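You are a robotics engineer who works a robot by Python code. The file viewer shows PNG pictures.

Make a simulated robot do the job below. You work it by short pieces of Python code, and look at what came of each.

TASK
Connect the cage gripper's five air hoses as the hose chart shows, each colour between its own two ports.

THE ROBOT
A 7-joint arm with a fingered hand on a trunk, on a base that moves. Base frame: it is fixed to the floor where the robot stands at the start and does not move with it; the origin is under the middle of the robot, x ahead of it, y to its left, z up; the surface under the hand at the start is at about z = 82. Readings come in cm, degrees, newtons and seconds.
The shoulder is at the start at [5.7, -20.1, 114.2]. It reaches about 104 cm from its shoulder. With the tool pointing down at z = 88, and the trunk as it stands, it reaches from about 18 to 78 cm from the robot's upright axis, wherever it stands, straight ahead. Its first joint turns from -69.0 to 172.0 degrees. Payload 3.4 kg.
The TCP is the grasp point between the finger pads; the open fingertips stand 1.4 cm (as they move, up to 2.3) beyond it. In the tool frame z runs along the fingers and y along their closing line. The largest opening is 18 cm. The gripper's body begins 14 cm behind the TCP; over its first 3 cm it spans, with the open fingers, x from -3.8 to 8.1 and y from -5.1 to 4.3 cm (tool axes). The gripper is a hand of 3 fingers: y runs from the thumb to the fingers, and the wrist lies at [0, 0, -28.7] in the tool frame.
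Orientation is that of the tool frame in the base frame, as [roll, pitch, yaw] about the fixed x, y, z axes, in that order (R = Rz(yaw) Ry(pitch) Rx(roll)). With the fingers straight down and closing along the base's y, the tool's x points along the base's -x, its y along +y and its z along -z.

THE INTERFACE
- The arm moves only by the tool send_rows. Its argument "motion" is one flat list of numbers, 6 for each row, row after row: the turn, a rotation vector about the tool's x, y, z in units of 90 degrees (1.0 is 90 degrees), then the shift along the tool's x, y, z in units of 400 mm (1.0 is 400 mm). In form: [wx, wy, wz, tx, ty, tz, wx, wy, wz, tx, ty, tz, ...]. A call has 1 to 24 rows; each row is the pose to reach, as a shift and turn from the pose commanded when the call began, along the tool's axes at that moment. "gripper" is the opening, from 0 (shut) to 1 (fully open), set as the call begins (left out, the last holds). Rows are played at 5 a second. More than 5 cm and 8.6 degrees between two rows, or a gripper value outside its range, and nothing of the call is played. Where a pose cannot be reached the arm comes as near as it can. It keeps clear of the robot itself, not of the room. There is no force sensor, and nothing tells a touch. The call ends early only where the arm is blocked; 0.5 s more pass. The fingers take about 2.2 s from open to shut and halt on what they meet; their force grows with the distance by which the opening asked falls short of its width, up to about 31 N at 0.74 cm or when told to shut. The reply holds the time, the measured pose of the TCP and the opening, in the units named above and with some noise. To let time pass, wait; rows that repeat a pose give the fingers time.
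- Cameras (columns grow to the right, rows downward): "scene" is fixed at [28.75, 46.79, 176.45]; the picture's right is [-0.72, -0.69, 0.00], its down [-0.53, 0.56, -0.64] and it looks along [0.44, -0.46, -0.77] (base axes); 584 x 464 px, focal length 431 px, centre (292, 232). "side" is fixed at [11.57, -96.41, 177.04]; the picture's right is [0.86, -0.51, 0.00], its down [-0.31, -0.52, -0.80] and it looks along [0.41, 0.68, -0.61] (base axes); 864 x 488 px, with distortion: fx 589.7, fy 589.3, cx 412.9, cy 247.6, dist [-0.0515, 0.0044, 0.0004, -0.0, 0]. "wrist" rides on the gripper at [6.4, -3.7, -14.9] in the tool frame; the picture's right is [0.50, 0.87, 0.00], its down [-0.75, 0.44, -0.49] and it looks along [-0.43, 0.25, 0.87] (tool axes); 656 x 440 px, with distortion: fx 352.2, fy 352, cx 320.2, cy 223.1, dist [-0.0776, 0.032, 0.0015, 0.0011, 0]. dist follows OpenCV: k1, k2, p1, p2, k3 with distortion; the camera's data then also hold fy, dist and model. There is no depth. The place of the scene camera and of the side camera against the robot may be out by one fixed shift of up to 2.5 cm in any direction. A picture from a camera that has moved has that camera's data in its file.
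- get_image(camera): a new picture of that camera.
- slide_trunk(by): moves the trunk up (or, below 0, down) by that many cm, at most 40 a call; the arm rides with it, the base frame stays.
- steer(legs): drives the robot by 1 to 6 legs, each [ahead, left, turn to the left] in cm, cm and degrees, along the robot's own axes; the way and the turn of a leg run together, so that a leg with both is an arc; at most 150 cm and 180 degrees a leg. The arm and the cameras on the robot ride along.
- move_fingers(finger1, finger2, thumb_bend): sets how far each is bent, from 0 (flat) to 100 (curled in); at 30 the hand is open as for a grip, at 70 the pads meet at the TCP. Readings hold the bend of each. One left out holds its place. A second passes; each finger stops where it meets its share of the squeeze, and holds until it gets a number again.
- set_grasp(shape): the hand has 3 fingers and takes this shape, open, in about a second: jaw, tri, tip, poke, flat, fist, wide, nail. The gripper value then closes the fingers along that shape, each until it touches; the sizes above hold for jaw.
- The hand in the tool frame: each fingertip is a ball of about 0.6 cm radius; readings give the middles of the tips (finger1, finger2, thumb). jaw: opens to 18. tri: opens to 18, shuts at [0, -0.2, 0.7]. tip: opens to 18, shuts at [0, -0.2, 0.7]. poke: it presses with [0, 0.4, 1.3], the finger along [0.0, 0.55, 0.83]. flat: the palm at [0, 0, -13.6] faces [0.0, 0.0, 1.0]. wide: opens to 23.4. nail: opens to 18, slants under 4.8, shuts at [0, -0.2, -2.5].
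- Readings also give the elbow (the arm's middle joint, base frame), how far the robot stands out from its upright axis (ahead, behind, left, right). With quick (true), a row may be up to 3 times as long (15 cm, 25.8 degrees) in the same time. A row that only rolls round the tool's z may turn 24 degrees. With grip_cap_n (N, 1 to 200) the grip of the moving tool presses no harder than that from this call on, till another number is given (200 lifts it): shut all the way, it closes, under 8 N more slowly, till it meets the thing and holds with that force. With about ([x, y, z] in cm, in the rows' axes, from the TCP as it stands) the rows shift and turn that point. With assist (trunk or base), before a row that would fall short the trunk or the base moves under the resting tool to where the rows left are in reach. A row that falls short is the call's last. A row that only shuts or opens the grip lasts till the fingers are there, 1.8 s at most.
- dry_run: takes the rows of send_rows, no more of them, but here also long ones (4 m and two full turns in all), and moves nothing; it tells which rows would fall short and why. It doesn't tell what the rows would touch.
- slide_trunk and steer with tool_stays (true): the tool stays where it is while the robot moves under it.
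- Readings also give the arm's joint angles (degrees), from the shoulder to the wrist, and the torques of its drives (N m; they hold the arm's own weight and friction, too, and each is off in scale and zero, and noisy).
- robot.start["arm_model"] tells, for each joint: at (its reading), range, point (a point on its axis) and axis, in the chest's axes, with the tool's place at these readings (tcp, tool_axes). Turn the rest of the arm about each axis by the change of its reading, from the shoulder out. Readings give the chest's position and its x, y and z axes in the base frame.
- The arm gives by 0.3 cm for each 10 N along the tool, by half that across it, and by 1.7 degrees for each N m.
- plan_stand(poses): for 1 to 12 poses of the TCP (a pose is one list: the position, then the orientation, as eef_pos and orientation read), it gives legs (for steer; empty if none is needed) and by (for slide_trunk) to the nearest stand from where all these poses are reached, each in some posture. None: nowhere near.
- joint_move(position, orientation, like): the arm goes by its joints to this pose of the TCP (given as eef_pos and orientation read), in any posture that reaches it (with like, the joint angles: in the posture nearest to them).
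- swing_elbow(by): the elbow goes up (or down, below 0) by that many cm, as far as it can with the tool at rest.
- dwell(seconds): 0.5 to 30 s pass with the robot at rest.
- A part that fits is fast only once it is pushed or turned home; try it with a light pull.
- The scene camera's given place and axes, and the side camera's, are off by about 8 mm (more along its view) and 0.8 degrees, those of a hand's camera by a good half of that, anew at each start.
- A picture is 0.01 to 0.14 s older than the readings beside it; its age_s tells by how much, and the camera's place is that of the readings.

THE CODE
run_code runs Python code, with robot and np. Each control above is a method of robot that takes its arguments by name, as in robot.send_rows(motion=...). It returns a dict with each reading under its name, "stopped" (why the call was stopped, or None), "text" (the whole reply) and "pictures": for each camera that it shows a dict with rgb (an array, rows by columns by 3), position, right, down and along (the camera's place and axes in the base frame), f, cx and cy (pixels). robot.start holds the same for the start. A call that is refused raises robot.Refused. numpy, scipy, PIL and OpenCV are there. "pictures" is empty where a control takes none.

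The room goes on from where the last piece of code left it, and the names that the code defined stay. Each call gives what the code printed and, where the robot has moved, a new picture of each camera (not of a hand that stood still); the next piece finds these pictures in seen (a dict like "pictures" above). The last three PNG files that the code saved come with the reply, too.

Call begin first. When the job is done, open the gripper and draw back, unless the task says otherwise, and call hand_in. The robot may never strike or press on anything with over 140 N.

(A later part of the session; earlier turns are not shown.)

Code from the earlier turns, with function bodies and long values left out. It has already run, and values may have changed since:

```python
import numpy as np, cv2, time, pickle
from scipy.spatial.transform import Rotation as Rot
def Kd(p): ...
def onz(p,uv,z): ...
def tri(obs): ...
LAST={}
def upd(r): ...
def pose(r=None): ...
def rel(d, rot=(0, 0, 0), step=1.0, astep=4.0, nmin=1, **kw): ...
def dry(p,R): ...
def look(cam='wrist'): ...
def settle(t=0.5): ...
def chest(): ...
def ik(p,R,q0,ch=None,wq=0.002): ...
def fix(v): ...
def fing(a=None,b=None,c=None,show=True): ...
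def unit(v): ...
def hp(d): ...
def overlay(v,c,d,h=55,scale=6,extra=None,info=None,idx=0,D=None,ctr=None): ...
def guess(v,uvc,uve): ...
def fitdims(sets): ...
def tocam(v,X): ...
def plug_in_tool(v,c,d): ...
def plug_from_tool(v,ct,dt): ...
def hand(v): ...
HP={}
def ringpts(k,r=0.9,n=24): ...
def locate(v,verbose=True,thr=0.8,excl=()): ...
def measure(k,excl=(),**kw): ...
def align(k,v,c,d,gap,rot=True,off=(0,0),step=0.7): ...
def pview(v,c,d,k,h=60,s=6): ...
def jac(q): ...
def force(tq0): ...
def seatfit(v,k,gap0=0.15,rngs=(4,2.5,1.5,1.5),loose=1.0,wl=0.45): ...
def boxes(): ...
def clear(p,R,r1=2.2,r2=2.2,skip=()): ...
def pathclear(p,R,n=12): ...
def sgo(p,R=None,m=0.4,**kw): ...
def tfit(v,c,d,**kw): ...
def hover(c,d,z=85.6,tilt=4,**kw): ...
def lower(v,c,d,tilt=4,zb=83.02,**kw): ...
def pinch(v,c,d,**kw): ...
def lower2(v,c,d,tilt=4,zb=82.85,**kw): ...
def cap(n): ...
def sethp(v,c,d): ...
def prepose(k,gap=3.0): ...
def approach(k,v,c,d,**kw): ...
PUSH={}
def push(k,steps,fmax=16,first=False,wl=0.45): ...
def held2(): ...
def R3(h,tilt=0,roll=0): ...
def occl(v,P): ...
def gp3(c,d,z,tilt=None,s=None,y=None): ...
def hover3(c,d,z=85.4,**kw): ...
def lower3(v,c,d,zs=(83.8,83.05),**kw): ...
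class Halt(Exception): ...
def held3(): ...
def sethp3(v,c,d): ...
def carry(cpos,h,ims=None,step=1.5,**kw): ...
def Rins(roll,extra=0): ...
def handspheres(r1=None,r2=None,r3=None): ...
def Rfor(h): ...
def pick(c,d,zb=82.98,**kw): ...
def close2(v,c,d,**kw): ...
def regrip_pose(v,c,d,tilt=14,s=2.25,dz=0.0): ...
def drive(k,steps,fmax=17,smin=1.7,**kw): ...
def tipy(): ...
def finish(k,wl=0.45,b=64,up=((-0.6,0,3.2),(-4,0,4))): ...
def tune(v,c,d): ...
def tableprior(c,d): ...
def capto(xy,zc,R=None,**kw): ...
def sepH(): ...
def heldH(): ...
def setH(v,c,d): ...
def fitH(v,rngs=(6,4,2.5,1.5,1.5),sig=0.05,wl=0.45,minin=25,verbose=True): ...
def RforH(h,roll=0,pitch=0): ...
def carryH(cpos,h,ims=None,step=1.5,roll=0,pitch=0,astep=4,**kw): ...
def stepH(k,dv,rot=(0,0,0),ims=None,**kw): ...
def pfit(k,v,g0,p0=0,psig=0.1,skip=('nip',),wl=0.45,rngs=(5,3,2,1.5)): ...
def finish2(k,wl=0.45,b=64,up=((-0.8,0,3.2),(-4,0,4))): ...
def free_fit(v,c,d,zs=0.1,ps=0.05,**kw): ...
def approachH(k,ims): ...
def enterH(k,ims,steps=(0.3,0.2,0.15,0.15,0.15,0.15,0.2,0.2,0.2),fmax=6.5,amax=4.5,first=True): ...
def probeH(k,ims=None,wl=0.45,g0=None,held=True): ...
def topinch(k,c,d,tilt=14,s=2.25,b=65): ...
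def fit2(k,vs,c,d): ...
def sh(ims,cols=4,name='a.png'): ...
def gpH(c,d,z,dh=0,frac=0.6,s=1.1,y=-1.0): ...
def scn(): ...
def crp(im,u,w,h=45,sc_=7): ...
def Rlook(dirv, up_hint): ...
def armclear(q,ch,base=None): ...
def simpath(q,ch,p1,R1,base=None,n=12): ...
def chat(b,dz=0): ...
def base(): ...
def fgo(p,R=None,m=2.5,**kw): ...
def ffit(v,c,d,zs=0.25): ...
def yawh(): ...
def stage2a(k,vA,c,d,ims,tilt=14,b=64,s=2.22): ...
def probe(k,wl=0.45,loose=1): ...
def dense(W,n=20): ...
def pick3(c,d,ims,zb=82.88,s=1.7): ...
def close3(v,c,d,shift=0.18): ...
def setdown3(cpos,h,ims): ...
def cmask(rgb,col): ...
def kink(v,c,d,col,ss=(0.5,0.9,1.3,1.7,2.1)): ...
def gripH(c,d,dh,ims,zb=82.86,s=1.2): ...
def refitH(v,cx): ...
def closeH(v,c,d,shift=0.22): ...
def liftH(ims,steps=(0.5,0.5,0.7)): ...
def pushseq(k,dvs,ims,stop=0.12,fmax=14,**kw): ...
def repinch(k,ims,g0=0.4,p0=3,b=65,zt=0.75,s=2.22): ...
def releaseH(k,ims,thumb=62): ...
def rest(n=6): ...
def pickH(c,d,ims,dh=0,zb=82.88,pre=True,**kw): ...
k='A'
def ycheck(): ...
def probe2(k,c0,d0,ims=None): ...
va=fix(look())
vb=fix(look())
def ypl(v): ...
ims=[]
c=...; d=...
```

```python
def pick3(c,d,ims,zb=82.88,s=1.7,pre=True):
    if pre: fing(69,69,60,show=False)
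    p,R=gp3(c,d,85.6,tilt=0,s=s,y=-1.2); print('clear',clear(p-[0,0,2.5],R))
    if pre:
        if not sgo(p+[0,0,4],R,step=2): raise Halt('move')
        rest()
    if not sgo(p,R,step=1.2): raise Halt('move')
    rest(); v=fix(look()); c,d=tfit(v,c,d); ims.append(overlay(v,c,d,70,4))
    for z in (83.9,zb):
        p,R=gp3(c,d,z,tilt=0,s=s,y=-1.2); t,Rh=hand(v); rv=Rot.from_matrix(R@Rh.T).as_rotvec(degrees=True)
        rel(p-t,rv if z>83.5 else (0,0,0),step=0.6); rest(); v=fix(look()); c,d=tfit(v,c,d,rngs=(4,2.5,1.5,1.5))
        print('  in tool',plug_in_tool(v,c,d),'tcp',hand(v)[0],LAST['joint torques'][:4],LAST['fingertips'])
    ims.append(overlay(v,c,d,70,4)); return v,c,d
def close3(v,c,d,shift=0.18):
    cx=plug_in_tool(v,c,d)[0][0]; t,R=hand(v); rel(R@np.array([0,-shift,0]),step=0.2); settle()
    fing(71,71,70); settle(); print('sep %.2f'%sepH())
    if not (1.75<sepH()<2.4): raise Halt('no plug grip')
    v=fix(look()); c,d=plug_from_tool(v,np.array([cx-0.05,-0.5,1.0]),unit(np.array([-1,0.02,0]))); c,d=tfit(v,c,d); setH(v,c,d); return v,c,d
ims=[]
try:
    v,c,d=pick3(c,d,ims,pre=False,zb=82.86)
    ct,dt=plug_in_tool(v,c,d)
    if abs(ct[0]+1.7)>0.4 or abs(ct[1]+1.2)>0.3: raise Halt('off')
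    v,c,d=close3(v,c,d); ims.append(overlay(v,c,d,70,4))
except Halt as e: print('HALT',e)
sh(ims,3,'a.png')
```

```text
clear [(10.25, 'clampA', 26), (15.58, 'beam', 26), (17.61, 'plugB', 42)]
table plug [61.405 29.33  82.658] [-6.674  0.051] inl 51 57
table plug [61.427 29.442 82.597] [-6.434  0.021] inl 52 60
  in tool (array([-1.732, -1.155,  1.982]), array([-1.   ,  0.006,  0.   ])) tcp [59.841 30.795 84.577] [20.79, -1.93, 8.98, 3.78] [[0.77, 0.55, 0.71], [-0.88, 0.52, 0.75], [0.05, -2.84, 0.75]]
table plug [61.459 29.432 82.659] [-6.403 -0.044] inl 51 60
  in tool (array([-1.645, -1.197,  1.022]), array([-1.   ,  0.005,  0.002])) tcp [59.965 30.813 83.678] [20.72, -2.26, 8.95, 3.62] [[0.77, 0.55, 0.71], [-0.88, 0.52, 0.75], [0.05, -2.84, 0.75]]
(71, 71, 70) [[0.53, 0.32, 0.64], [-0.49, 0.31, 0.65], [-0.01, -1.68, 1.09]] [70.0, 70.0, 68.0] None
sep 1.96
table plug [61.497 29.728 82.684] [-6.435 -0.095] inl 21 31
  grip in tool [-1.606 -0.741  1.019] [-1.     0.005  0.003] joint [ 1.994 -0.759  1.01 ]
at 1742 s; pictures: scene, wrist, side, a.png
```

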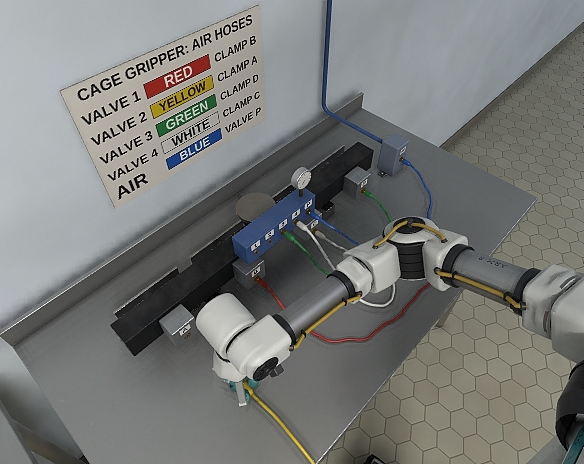

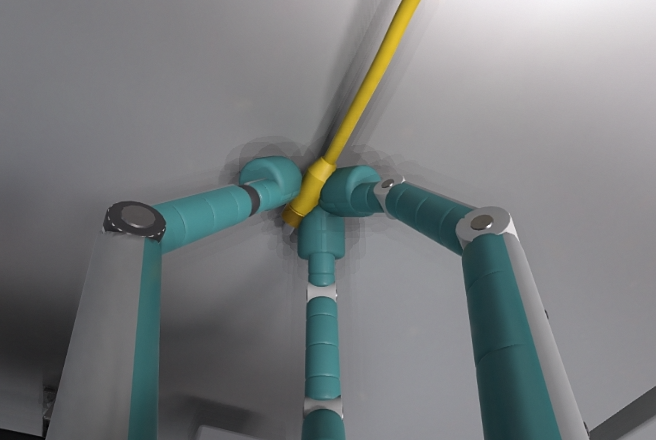

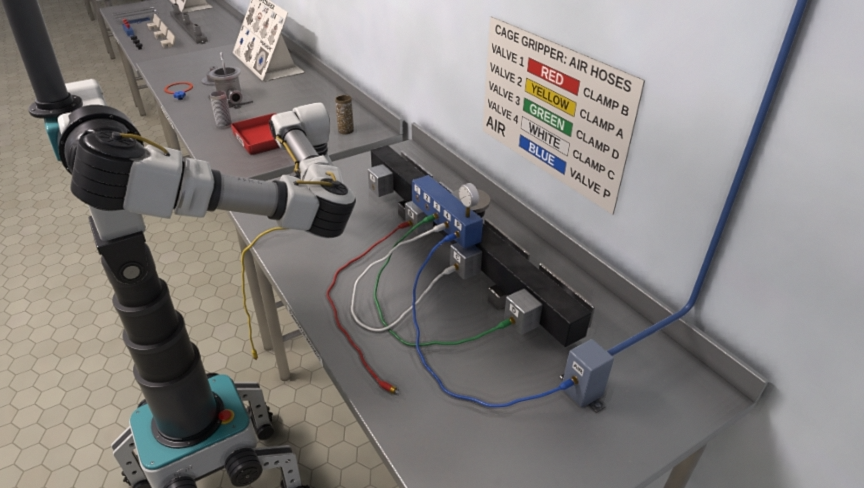

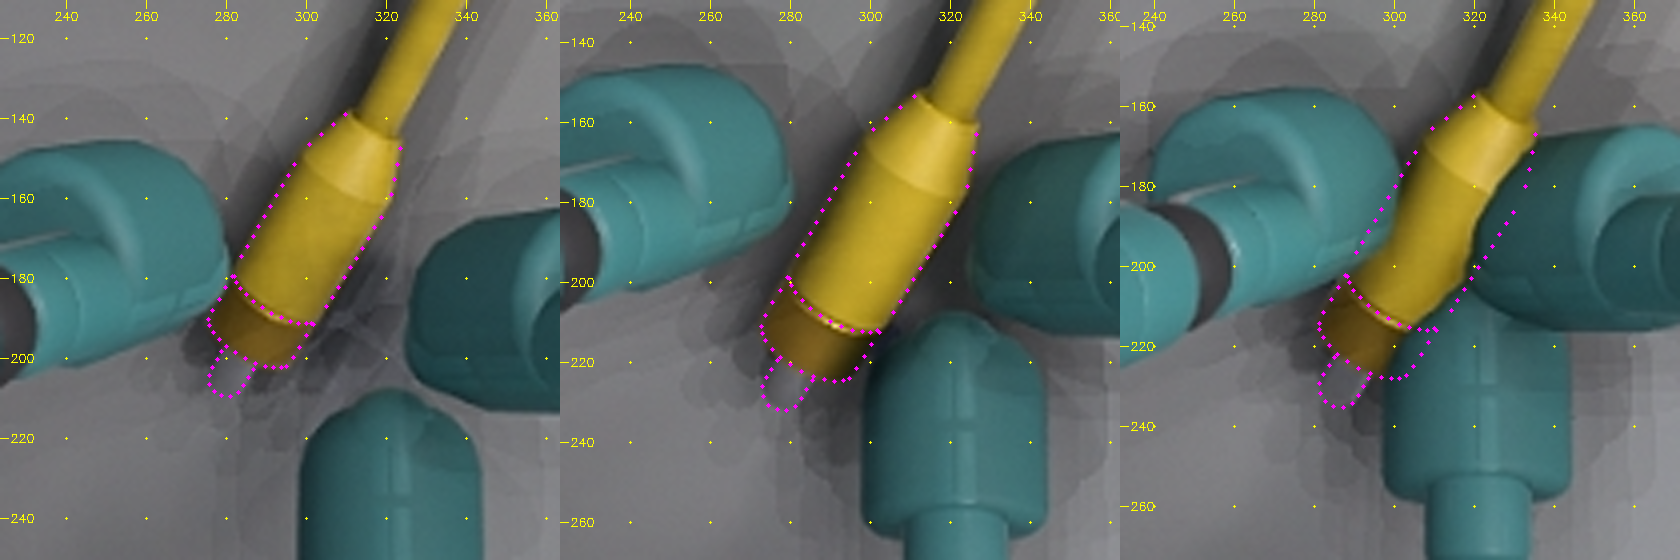

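```python
ims=[]
try:
    v,c,d=carryH([62,29.7,83.6],-6,ims,step=0.4,minin=10)
    v,c,d=carryH([66,28,86.5],-6,ims,step=0.8,minin=10,pitch=5)
except Halt as e: print('HALT',e)
sh(ims,3,'a.png'); print({k_:v_ for k_,v_ in LAST.items() if k_ not in ('text','pictures')})
```

```text
t 1743.0 in hand c [-1.47 -0.84  0.69] jt [ 2.11 -0.78  1.01] yaw/tilt -0.9 -5.1 | world [61.97 29.59 83.83] hp [-7.2  5.1] inl 25 30 sep 2.00
t 1746.3 in hand c [-1.58 -0.79  0.99] jt [ 2.02 -0.84  1.  ] yaw/tilt 0.7 -0.1 | world [66.06 28.06 86.2 ] hp [-4.6 -0.1] inl 22 29 sep 2.00
{'stopped': None, 't': 1746.3, 'eef_pos': [64.57, 28.94, 87.16], 'orientation': [-180.0, -0.2, 174.7], 'grip_width': 0.58, 'shape': 'fingers', 'bend': [70.0, 71.0, 67.0], 'fingertips': [[0.47, 0.24, 0.63], [-0.39, 0.21, 0.6], [0.06, -1.77, 0.98]], 'joint angles': [69.6, 13.2, -80.6, 95.3, 69.3, -95.9, -5.4], 'joint torques': [22.87, -2.15, 9.3, 2.7, -1.18, 0.03, -0.13], 'elbow': [48.3, -3.84, 113.62], "joints allow a turn about the tool's z of": [190.0, -170.0], 'trunk travel left (down, up)': [-37.8, 16.4], 'robot x, y, heading': [10.01, 21.97, 0.1], 'stands out': [60.6, 27.5, 25.5, 32.6], 'chest position': [10.89, 21.84, 127.15], 'chest axes': [[0.9997, 0.0012, -0.0254], [-0.0011, 1.0, 0.0021], [0.0254, -0.0021, 0.9997]]}
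at 1747 s; pictures: scene, wrist, side, a.png
```

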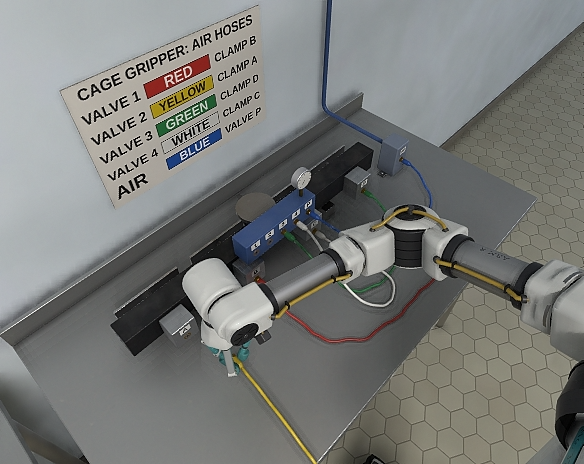

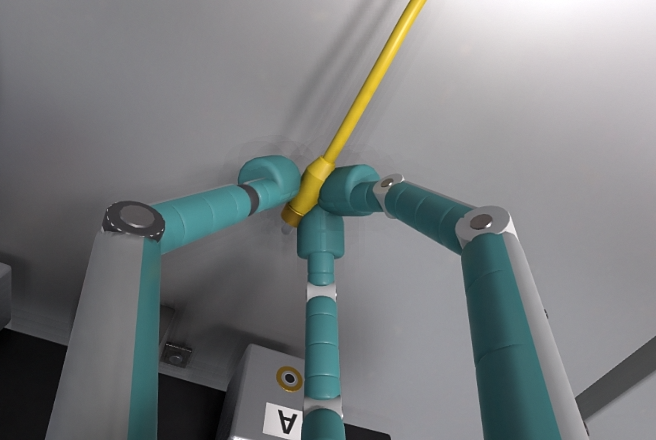

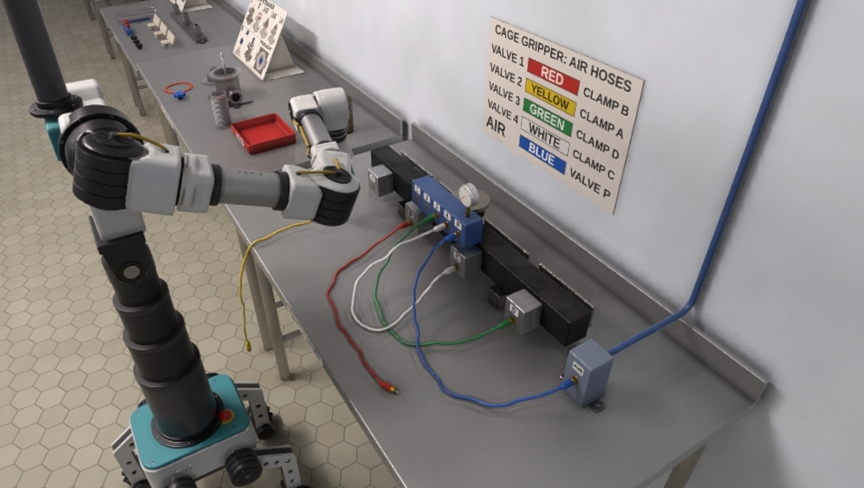

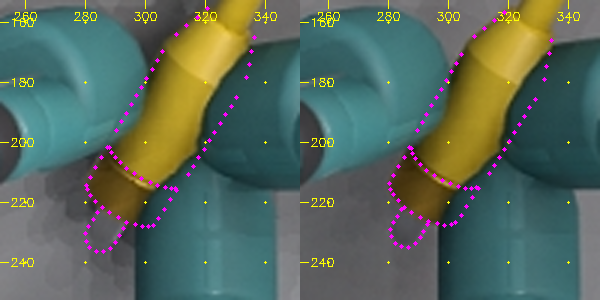

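```python
HP.update(c=np.array([-1.6,-0.78,1.0]),d=np.array([-1.,0,0]))
def carry3(cpos,h,pitch=0,step=1.2,astep=4,m=2.5):
    R=RforH(h,0,pitch); p=np.array(cpos)-R@HP['c']
    pc=pathclear(p,R)
    if pc[0]<0.4: raise Halt('close '+str(pc))
    if not fgo(p,R,m=m,step=step,astep=astep): raise Halt('move')
    rest(); print('   sep %.2f'%sepH(),LAST['fingertips'],np.round(pose()[0],1))
    if not 1.75<sepH()<2.4: raise Halt('grip')
try:
    carry3([65,13,91],-22,10)
    upd(robot.steer(legs=[[0,14,0]],tool_stays=True)); print(base(),pose()[0],LAST['stopped'],LAST['joint angles'])
except Halt as e: print('HALT',e)
```

```text
sim [  69.   34.  -77.  118.   63. -100.   11.] (4.6, 'top') 0.000
   at [63.6 14.4 91.6] [68.7, 33.6, -77.9, 118.5, 62.9, -100.2, 11.7] [43.6, -16.66, 115.06] [(8.7, 'top'), (35.6, 'wall')]
   sep 2.00 [[0.47, 0.24, 0.63], [-0.39, 0.21, 0.6], [0.06, -1.77, 0.98]] [63.6 14.4 91.6]
[ 9.89 35.89  0.1 ] [63.66 14.44 91.64] None [67.0, 52.4, -75.0, 123.0, 65.0, -94.0, -0.9]
at 1757 s; pictures: scene, wrist, side
```

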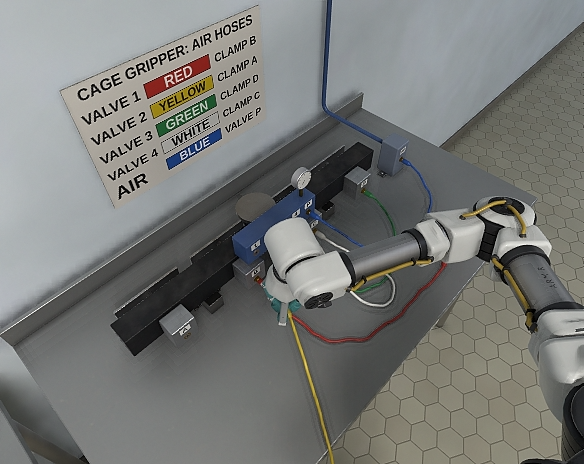

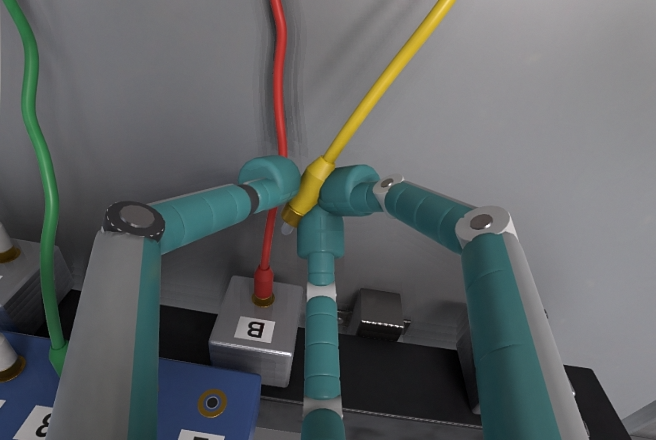

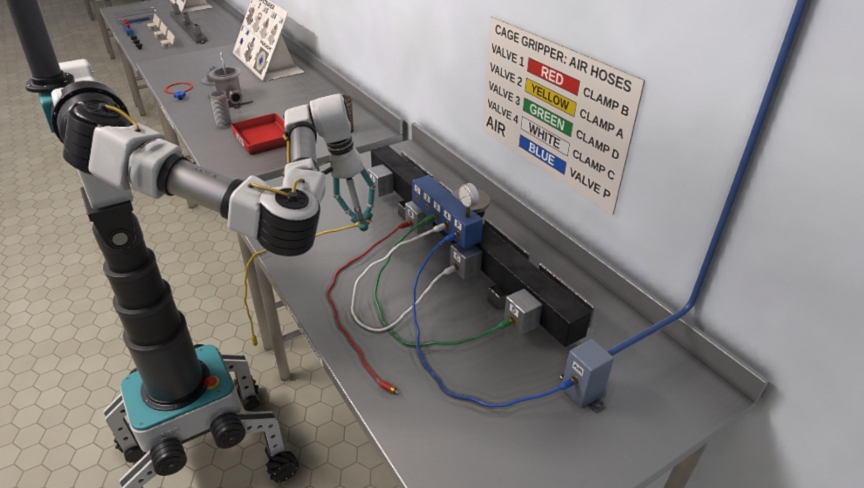

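```python
try:
    carry3([65,8,103],-28,25)
    carry3([70,-1,113],-30,35)
except Halt as e: print('HALT',e)
```

```text
sim [  74.   59.  -71.  134.   61. -103.    7.] (9.6, 'top') 0.000
   at [ 63.7   9.5 103.3] [73.4, 57.9, -70.6, 134.6, 60.9, -104.5, 7.6] [34.86, -15.0, 121.18] [(19.8, 'top'), (37.2, 'wall')]
   sep 2.00 [[0.47, 0.24, 0.63], [-0.39, 0.21, 0.6], [0.06, -1.77, 0.98]] [ 63.7   9.5 103.3]
sim [  80.   64.  -67.  128.   58. -103.   -5.] (20.5, 'top') 0.000
   at [ 68.8   0.8 112.7] [80.2, 64.4, -67.4, 129.3, 58.1, -102.7, -3.9] [31.85, -17.21, 124.87] [(28.7, 'top'), (32.9, 'wall')]
   sep 2.00 [[0.47, 0.24, 0.63], [-0.39, 0.21, 0.6], [0.06, -1.77, 0.98]] [ 68.8   0.9 112.7]
at 1765 s; pictures: scene, wrist, side
```

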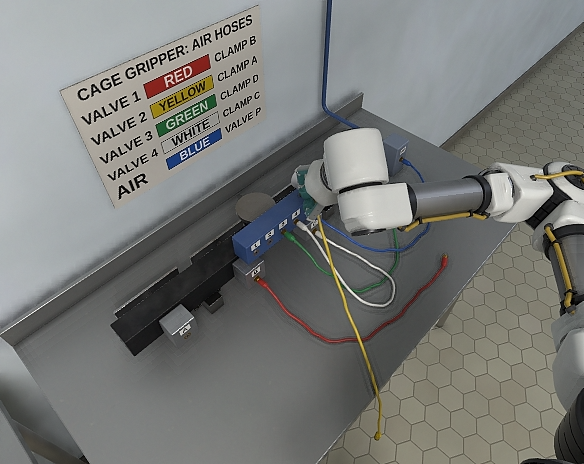

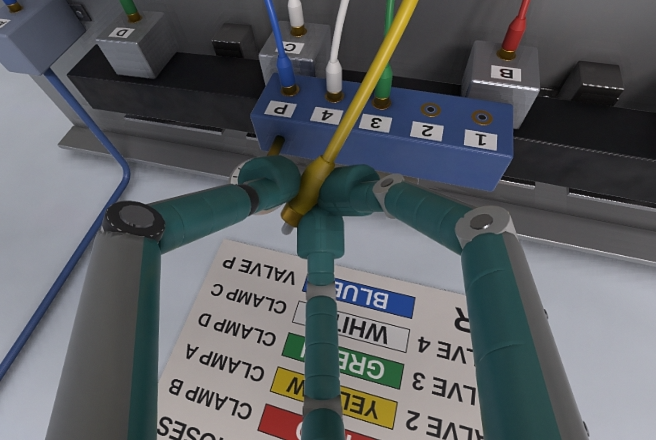

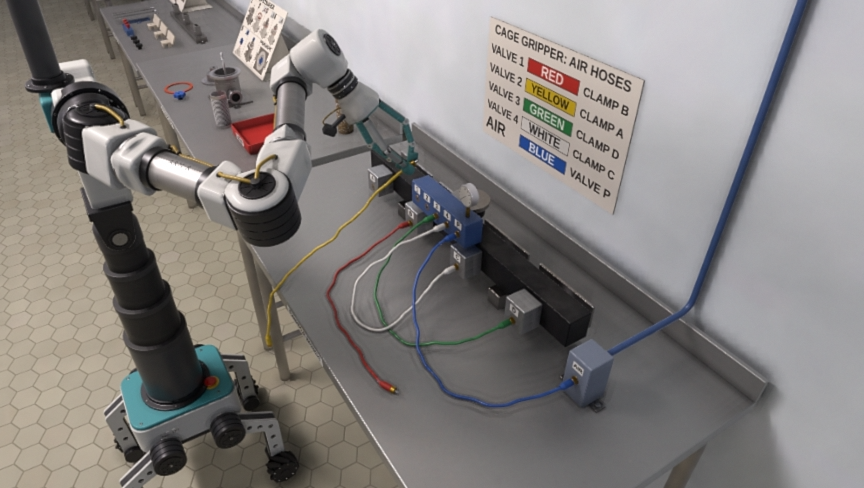

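```python
try:
    carry3([78,9,123],-8,45)
    s1=look('scene')['rgb']
    carry3([83,14,129],0,48,step=0.8)
except Halt as e: print('HALT',e)
sh([crp(s1,370,390,70,4)],1,'a.png')
```

```text
sim [ 87.  55. -66. 123.  56. -94. -22.] (26.6, 'wall') 0.000
   at [ 76.3  10.  122.6] [86.9, 54.4, -64.8, 123.0, 55.9, -95.8, -22.3] [37.22, -13.49, 126.34] [(26.9, 'wall'), (37.5, 'top')]
   sep 2.00 [[0.47, 0.24, 0.63], [-0.39, 0.21, 0.6], [0.06, -1.77, 0.98]] [ 76.3  10.  122.6]
sim [ 91.  47. -64. 113.  57. -91. -32.] (22.0, 'wall') 0.000
   at [ 81.2  14.9 128.4] [92.0, 46.8, -64.7, 113.2, 56.8, -91.4, -31.3] [40.62, -9.95, 129.01] [(22.4, 'wall'), (39.7, 'top')]
   sep 2.00 [[0.47, 0.24, 0.63], [-0.39, 0.21, 0.6], [0.06, -1.77, 0.98]] [ 81.2  14.9 128.4]
at 1772 s; pictures: scene, wrist, side, a.png
```

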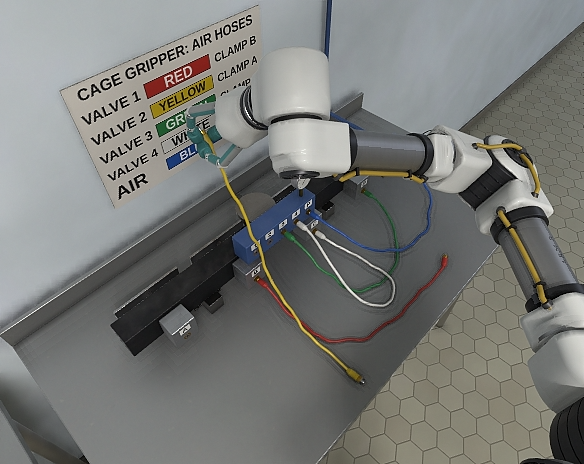

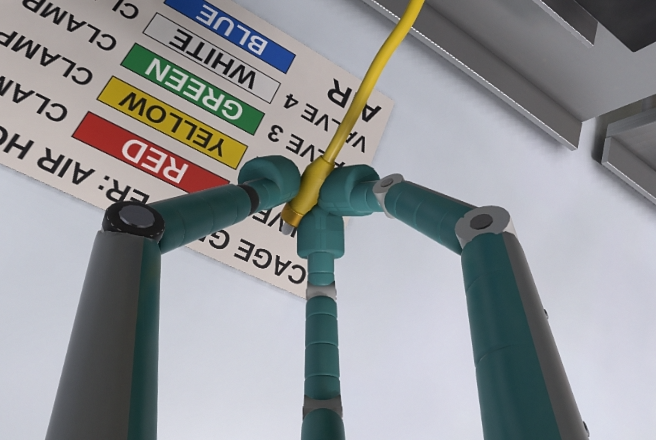

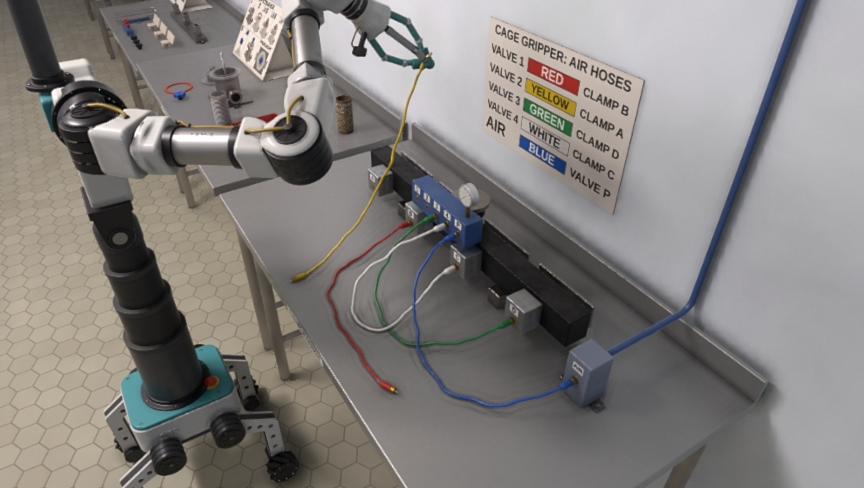

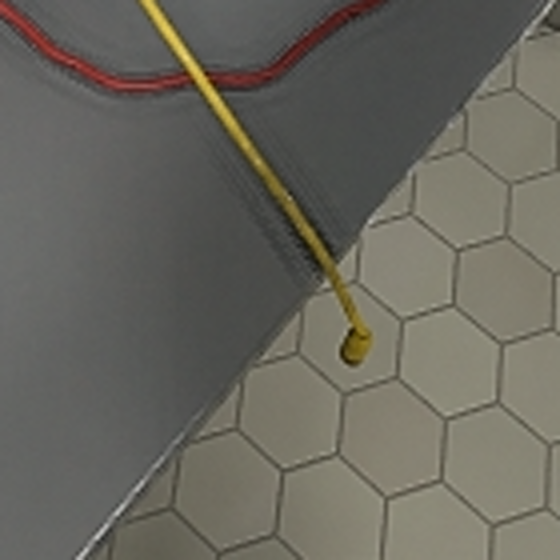

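```python
try:
    carry3([85,28,127.5],18,46)
    upd(robot.steer(legs=[[0,18,0]],tool_stays=True)); print(base(),pose()[0],LAST['stopped'],LAST['joint angles'])
    carry3([86,41,120],32,40)
except Halt as e: print('HALT',e)
for cp,h,pt in (([86,51,110],40,32),([86,56.5,98],44,20),([86,56.5,84],44,3)):
    R=RforH(h,0,pt); p=np.array(cp)-R@HP['c']; print(cp,clear(p,R),dry(p,R).split('\n')[0][:200])
```

```text
sim [ 92.  37. -65. 106.  62. -83. -43.] (19.8, 'wall') 0.000
   at [ 83.1  28.2 127.2] [92.1, 36.4, -65.6, 106.5, 62.3, -83.7, -42.1] [45.17, -4.46, 129.06] [(20.0, 'wall'), (39.4, 'top')]
   sep 2.00 [[0.47, 0.24, 0.63], [-0.39, 0.21, 0.6], [0.06, -1.77, 0.98]] [ 83.1  28.2 127.2]
[ 9.77 53.76  0.1 ] [ 82.96  27.93 127.06] None [89.4, 54.3, -59.7, 104.9, 72.5, -78.5, -60.0]
sim [ 87.  43. -64. 100.  75. -76. -67.] (17.8, 'wall') 0.000
   at [ 84.2  40.6 119.8] [86.3, 42.7, -63.0, 100.9, 73.8, -77.3, -66.4] [42.81, 10.0, 125.79] [(18.1, 'wall'), (35.3, 'top')]
   sep 2.00 [[0.47, 0.24, 0.63], [-0.39, 0.21, 0.6], [0.06, -1.77, 0.98]] [ 84.2  40.6 119.8]
[86, 51, 110] [(12.75, 'wall', 35), (16.04, 'beam', 33), (21.41, 'clampA', 35)] every row is in reach
[86, 56.5, 98] [(9.75, 'beam', 35), (12.49, 'wall', 35), (18.72, 'clampA', 49)] every row is in reach
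[86, 56.5, 84] [(5.81, 'beam', 49), (10.75, 'wall', 50), (12.6, 'clampA', 49)] every row is in reach
at 1784 s; pictures: scene, wrist, side
```

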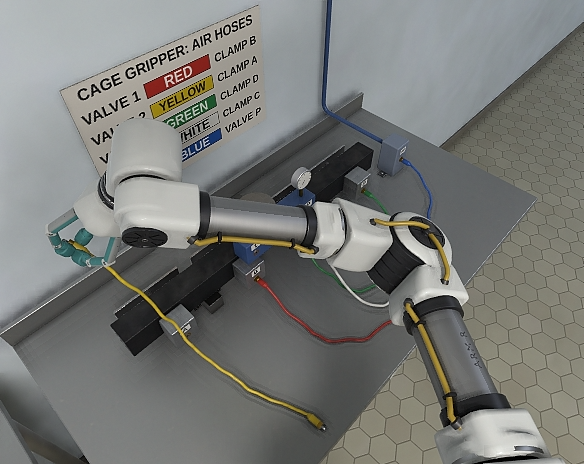

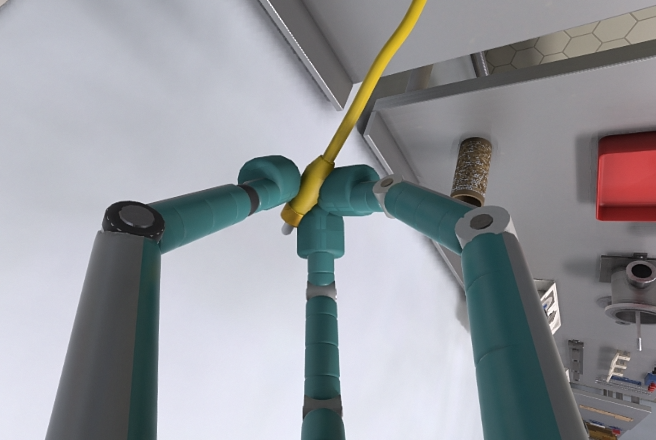

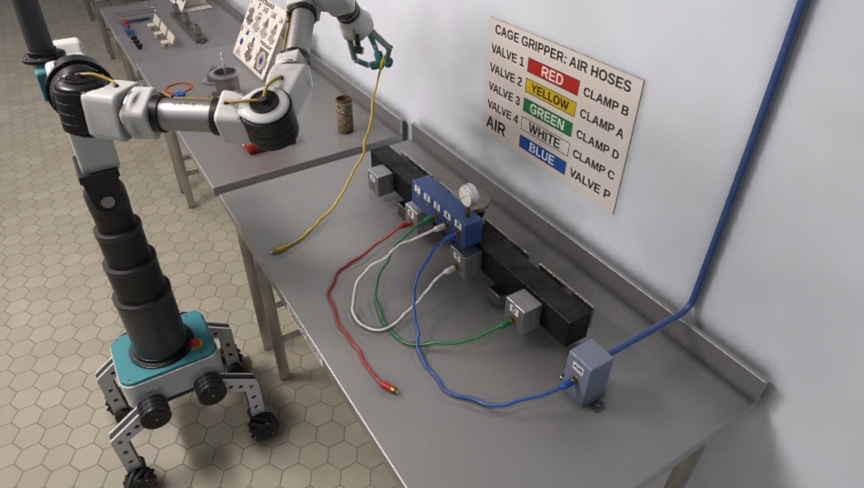

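```python
WP=[([78,28,134],30,58),([68,22,148],60,68),([66,21,149],110,66),([58,21,139],125,60),([52,27,127],110,52),([51,40,112],80,42),([58,51,99],48,28),([69,54.5,90],22,12),([78,54,85],8,3)]
q=np.array(LAST['joint angles'])
for cp,h,pt in WP:
    R=RforH(h,0,pt); p=np.array(cp)-R@HP['c']; q,w,e=simpath(q,chest(),p,R,base()); print(cp,np.round(q),w,'%.3f'%e,clear(p,R)[0])
```

```text
[78, 28, 134] [ 84.  67. -49. 116.  84. -67. -70.] (18.8, 'wall') 0.000 (21.08, 'wall', 33)
[68, 22, 148] [  92.   67.  -33.   87.  125.  -87. -111.] (27.7, 'wall') 0.000 (29.51, 'wall', 35)
[66, 21, 149] [ 125.   51.  -89.   44.  164. -115. -155.] (32.1, 'wall') 7.654 (19.76, 'wall', 50)
[58, 21, 139] [ 130.   59. -104.   66.  164. -115. -171.] (32.5, 'wall') 7.754 (22.27, 'wall', 50)
[52, 27, 127] [ 133.   72. -108.   92.  157. -102. -163.] (34.2, 'wall') 0.000 (29.68, 'gauge', 49)
[51, 40, 112] [ 132.   84. -116.  140.  123.  -59. -119.] (26.9, 'top') 0.000 (29.17, 'clampA', 35)
[58, 51, 99] [ 130.   41. -144.  143.   54.  -35.  -24.] (15.3, 'top') 1.360 (21.66, 'clampA', 35)
[69, 54.5, 90] [ 117.   14. -136.  111.   89.  -42.  -20.] (7.5, 'top') 0.000 (13.9, 'beam', 35)
[78, 54, 85] [ 102.    6. -128.   76.  109.  -56.  -37.] (2.9, 'top') 0.000 (5.77, 'beam', 42)
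at 1784 s; pictures: none, as the robot has not moved
```

```python
WP=[([78,28,134],15,56),([68,22,148],0,62),([58,22,140],5,64),([52,28,127],25,56),([51,40,112],48,42),([58,51,99],42,28),([69,54.5,90],22,12),([78,54,85],8,3)]
q=np.array(LAST['joint angles'])
for cp,h,pt in WP:
    R=RforH(h,0,pt); p=np.array(cp)-R@HP['c']; q,w,e=simpath(q,chest(),p,R,base()); print(cp,np.round(q),w,'%.3f'%e,clear(p,R)[0])
print([ (j['range']) for j in robot.start['arm_model']['joints']] if 'joints' in robot.start['arm_model'] else robot.start['arm_model'].keys())
```

```text
[78, 28, 134] [ 88.  63. -54. 121.  69. -77. -49.] (18.9, 'wall') 0.000 (21.63, 'wall', 33)
[68, 22, 148] [104.  64. -48. 126.  71. -98. -37.] (28.4, 'wall') 0.000 (31.52, 'wall', 17)
[58, 22, 140] [  67.   57.    2.  144.   77. -115.  -41.] (32.5, 'top') 1.586 (41.62, 'wall', 17)
[52, 28, 127] [-66.  79. 113. 144. 111. -69. -68.] (29.2, 'top') 5.784 (37.9, 'valve', 33)
[51, 40, 112] [   1.  143.    5.  144.  164.  -15. -128.] (27.7, 'top') 5.507 (30.31, 'clampA', 33)
[58, 51, 99] [-45. 147.  28. 143.  43. -30.  -5.] (15.3, 'top') 3.250 (21.89, 'clampA', 35)
[69, 54.5, 90] [-66. 147.  50. 122.  76. -45. -20.] (10.0, 'top') 6.805 (13.9, 'beam', 35)
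[78, 54, 85] [-66. 147.  47. 113.  87. -39. -21.] (8.6, 'top') 14.286 (5.77, 'beam', 42)
dict_keys(['at', 'range', 'point', 'axis', 'slides', 'tcp', 'tool_axes'])
at 1784 s; pictures: none, as the robot has not moved
```

```python
print(chest())
WP=[([68,22,148],0,55),([58,22,140],8,55),([52,28,127],25,48),([51,40,112],48,36),([58,51,99],42,24),([68,54.5,90],22,12)]
for bx,by in ((-4,50),(-6,42),(0,40)):
    ch=chest(); ch2=(ch[0]+np.array([bx-base()[0],by-base()[1],0]),)+tuple(ch[1:]) if isinstance(ch,tuple) else None
    q=np.array(LAST['joint angles']); R=RforH(15,0,52); p=np.array([76,28,135])-R@HP['c']
    q,w,e=simpath(q,chest(),p,R,base())
    for f in np.linspace(0,1,8):
        cc=(ch[0]*(1-f)+ch2[0]*f,)+tuple(ch[1:]); q,e=ik(p,R,q,cc)
    print('base',bx,by,np.round(q),'%.3f'%e)
    for cp,h,pt in WP:
        R=RforH(h,0,pt); p=np.array(cp)-R@HP['c']; q,w,e=simpath(q,ch2,p,R,np.array([bx,by,0])); print('  ',cp,np.round(q),w,'%.3f'%e)
```

```text
(array([ 10.9 ,  53.35, 127.02]), array([[ 1.   , -0.001,  0.026],
       [ 0.001,  1.   , -0.004],
       [-0.026,  0.004,  1.   ]]))
base -4 50 [ 94.  44. -60.  95.  66. -79. -57.] 0.000
   [68, 22, 148] [107.  46. -58. 100.  64. -96. -45.] (29.9, 'wall') 0.000
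   [58, 22, 140] [ 97.  64. -51. 125.  74. -90. -41.] (38.3, 'wall') 0.000
   [52, 28, 127] [ 86.  76. -51. 139.  84. -75. -49.] (41.2, 'top') 0.000
   [51, 40, 112] [ 77.  63. -62. 136.  82. -73. -65.] (27.5, 'top') 0.000
   [58, 51, 99] [ 75.  35. -76. 116.  66. -80. -54.] (15.7, 'top') 0.000
   [68, 54.5, 90] [ 76.  12. -81.  77.  66. -83. -48.] (7.5, 'top') 0.000
base -6 42 [ 96.  35. -63.  92.  62. -79. -52.] 0.000
   [68, 22, 148] [108.  37. -61.  97.  61. -96. -39.] (29.9, 'wall') 0.000
   [58, 22, 140] [ 99.  52. -55. 124.  68. -95. -33.] (38.3, 'wall') 0.000
   [52, 28, 127] [ 87.  61. -54. 138.  75. -83. -39.] (41.2, 'top') 0.000
   [51, 40, 112] [ 78.  49. -64. 132.  74. -77. -57.] (27.5, 'top') 0.000
   [58, 51, 99] [ 77.  23. -78. 107.  64. -81. -51.] (15.7, 'top') 0.000
   [68, 54.5, 90] [ 78.  -2. -82.  59.  67. -81. -52.] (7.5, 'top') 0.000
base 0 40 [ 96.  39. -62. 105.  62. -84. -44.] 0.000
   [68, 22, 148] [ 109.   39.  -59.  107.   64. -103.  -32.] (29.9, 'wall') 0.000
   [58, 22, 140] [ 101.   53.  -52.  133.   73. -100.  -26.] (38.3, 'wall') 0.000
   [52, 28, 127] [  67.   38.  -23.  144.   73. -115.  -38.] (28.2, 'top') 1.327
   [51, 40, 112] [  51.   27.  -34.  141.   63. -110.  -57.] (18.3, 'top') 0.304
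   [58, 51, 99] [  54.   12.  -56.  114.   46. -105.  -56.] (15.7, 'top') 0.000
   [68, 54.5, 90] [ 62.  -5. -61.  72.  43. -97. -51.] (7.5, 'top') 0.000
at 1784 s; pictures: none, as the robot has not moved
```

```python
try:
    carry3([77,28,135],15,52)
    upd(robot.steer(legs=[[-14,-4,0]],tool_stays=True)); print(base(),pose()[0],LAST['stopped'],LAST['joint angles'])
    carry3([70,22,147],2,55)
    settle(1.5)
except Halt as e: print('HALT',e)
```

```text
sim [ 92.  61. -54. 119.  74. -83. -50.] (18.9, 'wall') 0.000
   at [ 74.9  28.4 134.3] [93.1, 60.6, -54.2, 119.3, 74.0, -83.6, -48.8] [33.77, 1.82, 129.44] [(28.5, 'wall'), (40.4, 'top')]
   sep 2.00 [[0.47, 0.24, 0.63], [-0.39, 0.21, 0.6], [0.06, -1.77, 0.98]] [ 75.   28.4 134.3]
[-4.13 49.79  0.1 ] [ 75.1   28.23 134.36] None [95.0, 42.6, -60.5, 93.8, 65.0, -78.5, -57.2]
sim [106.  45. -58.  97.  64. -92. -48.] (29.2, 'wall') 0.000
   at [ 68.2  22.7 146.1] [105.4, 44.3, -57.5, 97.5, 63.5, -93.6, -47.4] [26.64, 4.83, 135.82] [(36.0, 'wall'), (47.5, 'top')]
   sep 2.00 [[0.47, 0.24, 0.63], [-0.39, 0.21, 0.6], [0.06, -1.77, 0.98]] [ 68.2  22.7 146.2]
at 1799 s; pictures: scene, wrist, side
```

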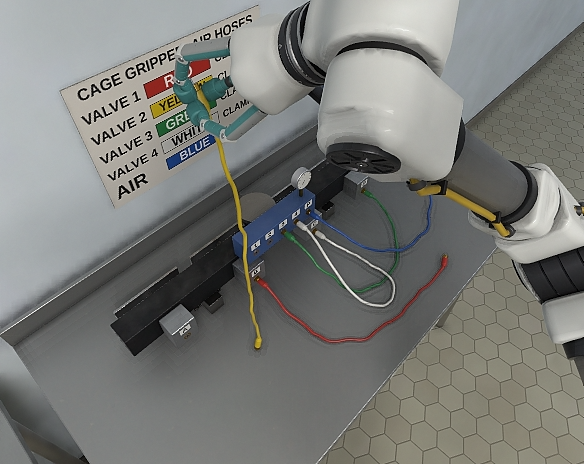

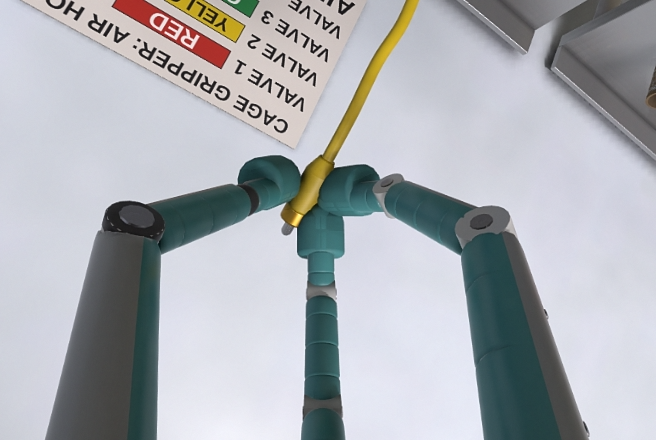

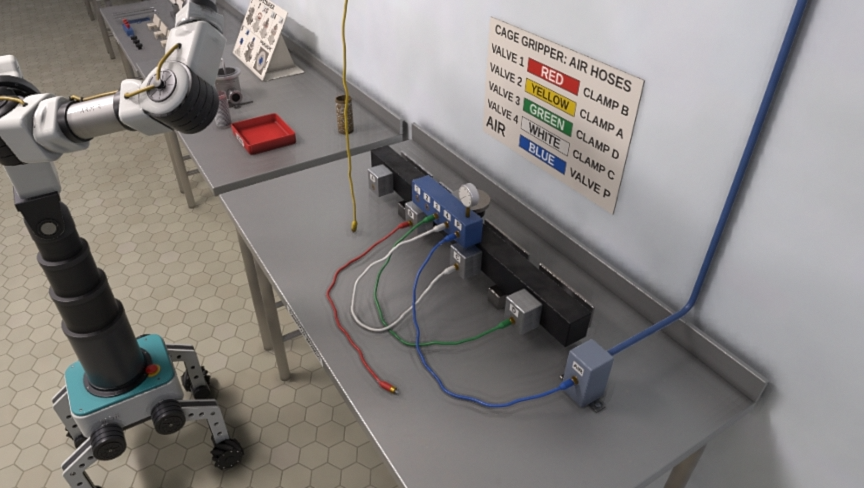

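```python
sA=look('scene'); sB=look('side'); print(tri([(sA,(257,348)),(sB,(354,230))]))
try:
    carry3([74,21,149.5],2,55); settle(2.0)
    s1=look('scene'); s2=look('side')
    carry3([72,21,146.5],2,55,step=0.6)
    carry3([63,21.5,142],5,55,step=0.9)
except Halt as e: print('HALT',e)
sh([crp(s1['rgb'],250,320,70,4),crp(s2['rgb'],365,220,70,4)],2,'a.png')
```

```text
(array([63.61 , 22.203, 85.006]), [2.02, 1.68])
sim [108.  39. -59.  84.  63. -90. -55.] (31.5, 'wall') 0.000
   at [ 72.2  21.7 148.8] [108.1, 39.5, -58.6, 85.8, 61.8, -90.7, -53.8] [28.45, 7.49, 137.84] [(32.0, 'wall'), (48.3, 'top')]
   sep 2.00 [[0.47, 0.24, 0.63], [-0.39, 0.21, 0.6], [0.06, -1.77, 0.98]] [ 72.2  21.7 148.8]
sim [105.  44. -58.  93.  62. -91. -51.] (32.1, 'wall') 0.000
   at [ 70.2  21.9 145.6] [105.1, 43.8, -58.7, 94.1, 62.6, -91.0, -49.5] [27.38, 5.38, 136.01] [(33.9, 'wall'), (47.3, 'top')]
   sep 2.00 [[0.47, 0.24, 0.63], [-0.39, 0.21, 0.6], [0.06, -1.77, 0.98]] [ 70.2  21.9 145.7]
sim [ 99.  56. -54. 115.  69. -92. -43.] (34.6, 'wall') 0.000
   at [ 61.2  22.  141.2] [99.4, 55.5, -53.5, 115.7, 68.1, -93.6, -42.3] [22.31, -0.6, 132.61] [(42.9, 'wall'), (45.7, 'top')]
   sep 2.00 [[0.47, 0.24, 0.63], [-0.39, 0.21, 0.6], [0.06, -1.77, 0.98]] [ 61.2  22.  141.2]
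at 1811 s; pictures: scene, wrist, side, a.png
```

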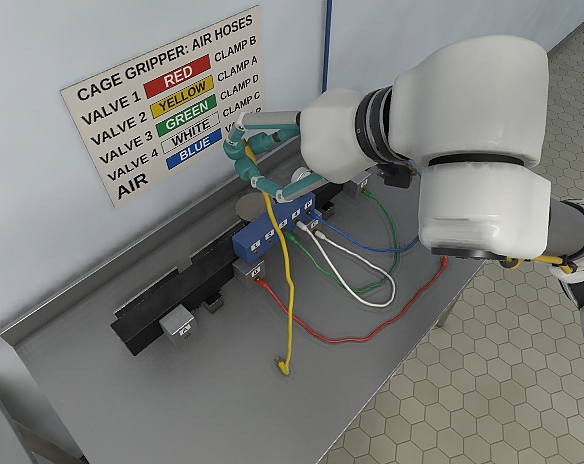

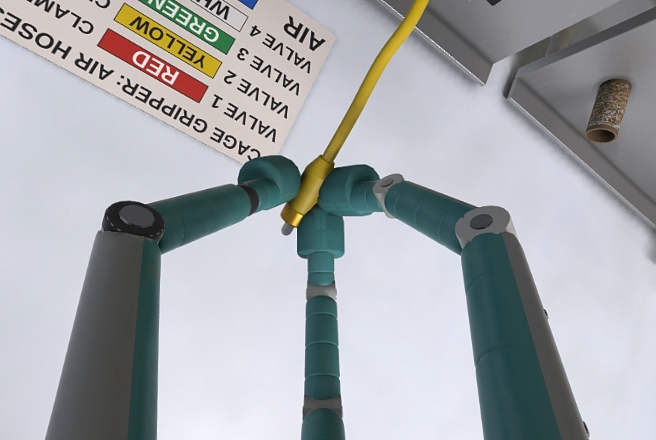

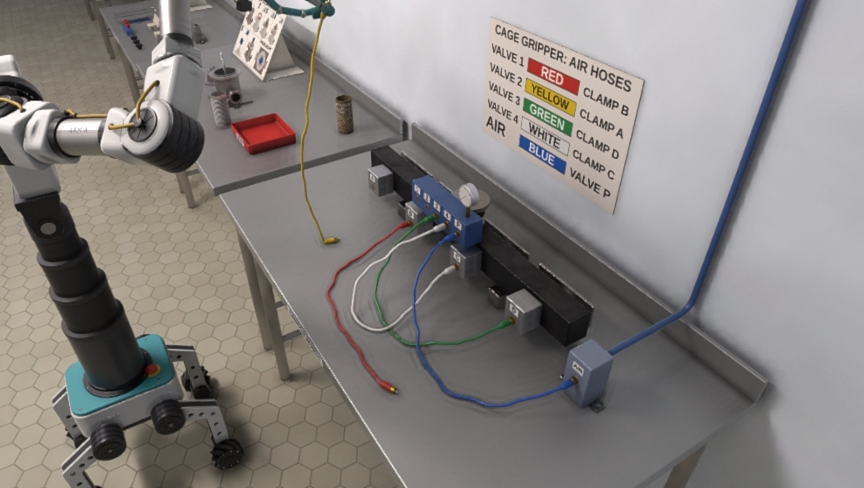

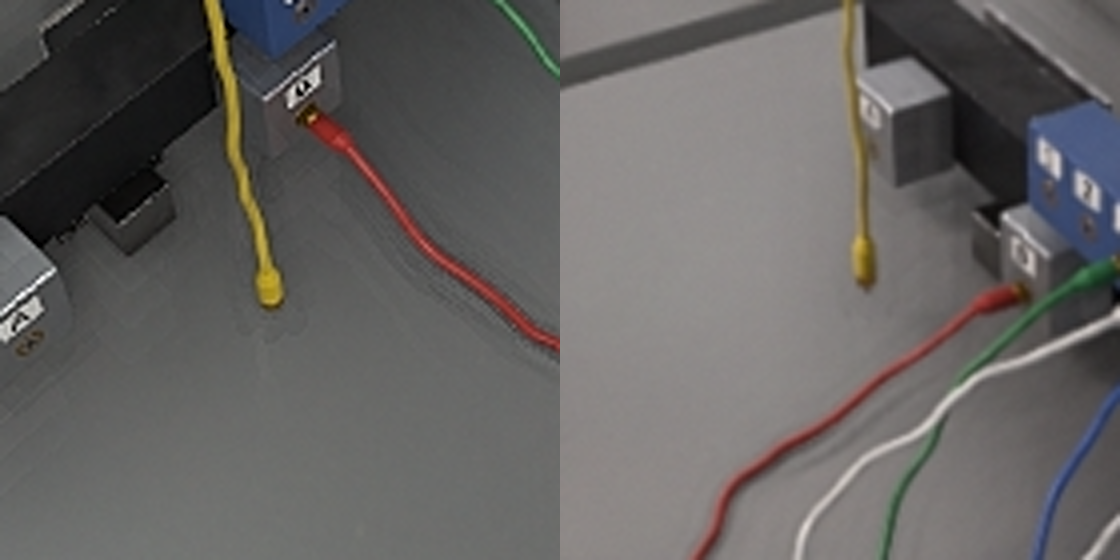

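```python
try:
    carry3([68,21,148],2,55,step=0.9)
    carry3([77,20,147.5],2,55,step=0.6); settle(3.0)
    carry3([77,20,144.2],2,55,step=0.5)
    s1=look('scene'); s2=look('side')
    carry3([68,20.5,141],5,55,step=0.8)
    carry3([60,23,135],14,52,step=0.8)
except Halt as e: print('HALT',e)
sh([crp(s1['rgb'],250,320,70,4),crp(s2['rgb'],365,220,70,4)],2,'a.png')
```

```text
sim [106.  46. -56.  99.  65. -95. -48.] (37.5, 'wall') 0.000
   at [ 66.2  21.9 147.4] [108.2, 46.0, -57.5, 98.4, 66.3, -94.9, -48.0] [25.83, 4.11, 136.53] [(38.0, 'wall'), (48.1, 'top')]
   sep 2.00 [[0.47, 0.24, 0.63], [-0.39, 0.21, 0.6], [0.06, -1.77, 0.98]] [ 66.2  21.9 147.4]
sim [108.  38. -61.  79.  62. -86. -57.] (28.5, 'wall') 0.000
   at [ 75.2  20.7 146.8] [107.8, 38.1, -60.4, 79.9, 61.6, -87.1, -57.0] [28.91, 8.44, 137.23] [(28.9, 'wall'), (47.7, 'top')]
   sep 2.00 [[0.47, 0.24, 0.63], [-0.39, 0.21, 0.6], [0.06, -1.77, 0.98]] [ 75.2  20.8 146.7]
sim [104.  41. -60.  85.  61. -85. -55.] (28.5, 'wall') 0.000
   at [ 75.3  20.6 143.4] [104.0, 40.5, -60.1, 84.6, 60.4, -85.5, -54.8] [28.59, 6.86, 134.7] [(28.6, 'wall'), (46.2, 'top')]
   sep 2.00 [[0.47, 0.24, 0.63], [-0.39, 0.21, 0.6], [0.06, -1.77, 0.98]] [ 75.3  20.6 143.4]
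sim [ 98.  53. -56. 107.  66. -88. -48.] (29.3, 'wall') 0.000
   at [ 66.2  21.  140.2] [100.8, 52.7, -57.4, 107.1, 66.0, -88.6, -46.7] [23.68, 0.89, 131.5] [(37.8, 'wall'), (44.7, 'top')]
   sep 2.00 [[0.47, 0.24, 0.63], [-0.39, 0.21, 0.6], [0.06, -1.77, 0.98]] [ 66.2  21.  140.2]
sim [ 95.  64. -53. 123.  77. -85. -47.] (38.5, 'wall') 0.000
   at [ 58.3  23.6 134.5] [94.8, 63.2, -52.6, 123.0, 76.4, -86.1, -46.6] [18.21, -3.55, 128.94] [(43.9, 'top'), (45.3, 'wall')]
   sep 2.00 [[0.47, 0.24, 0.63], [-0.39, 0.21, 0.6], [0.06, -1.77, 0.98]] [ 58.3  23.5 134.5]
at 1833 s; pictures: scene, wrist, side, a.png
```

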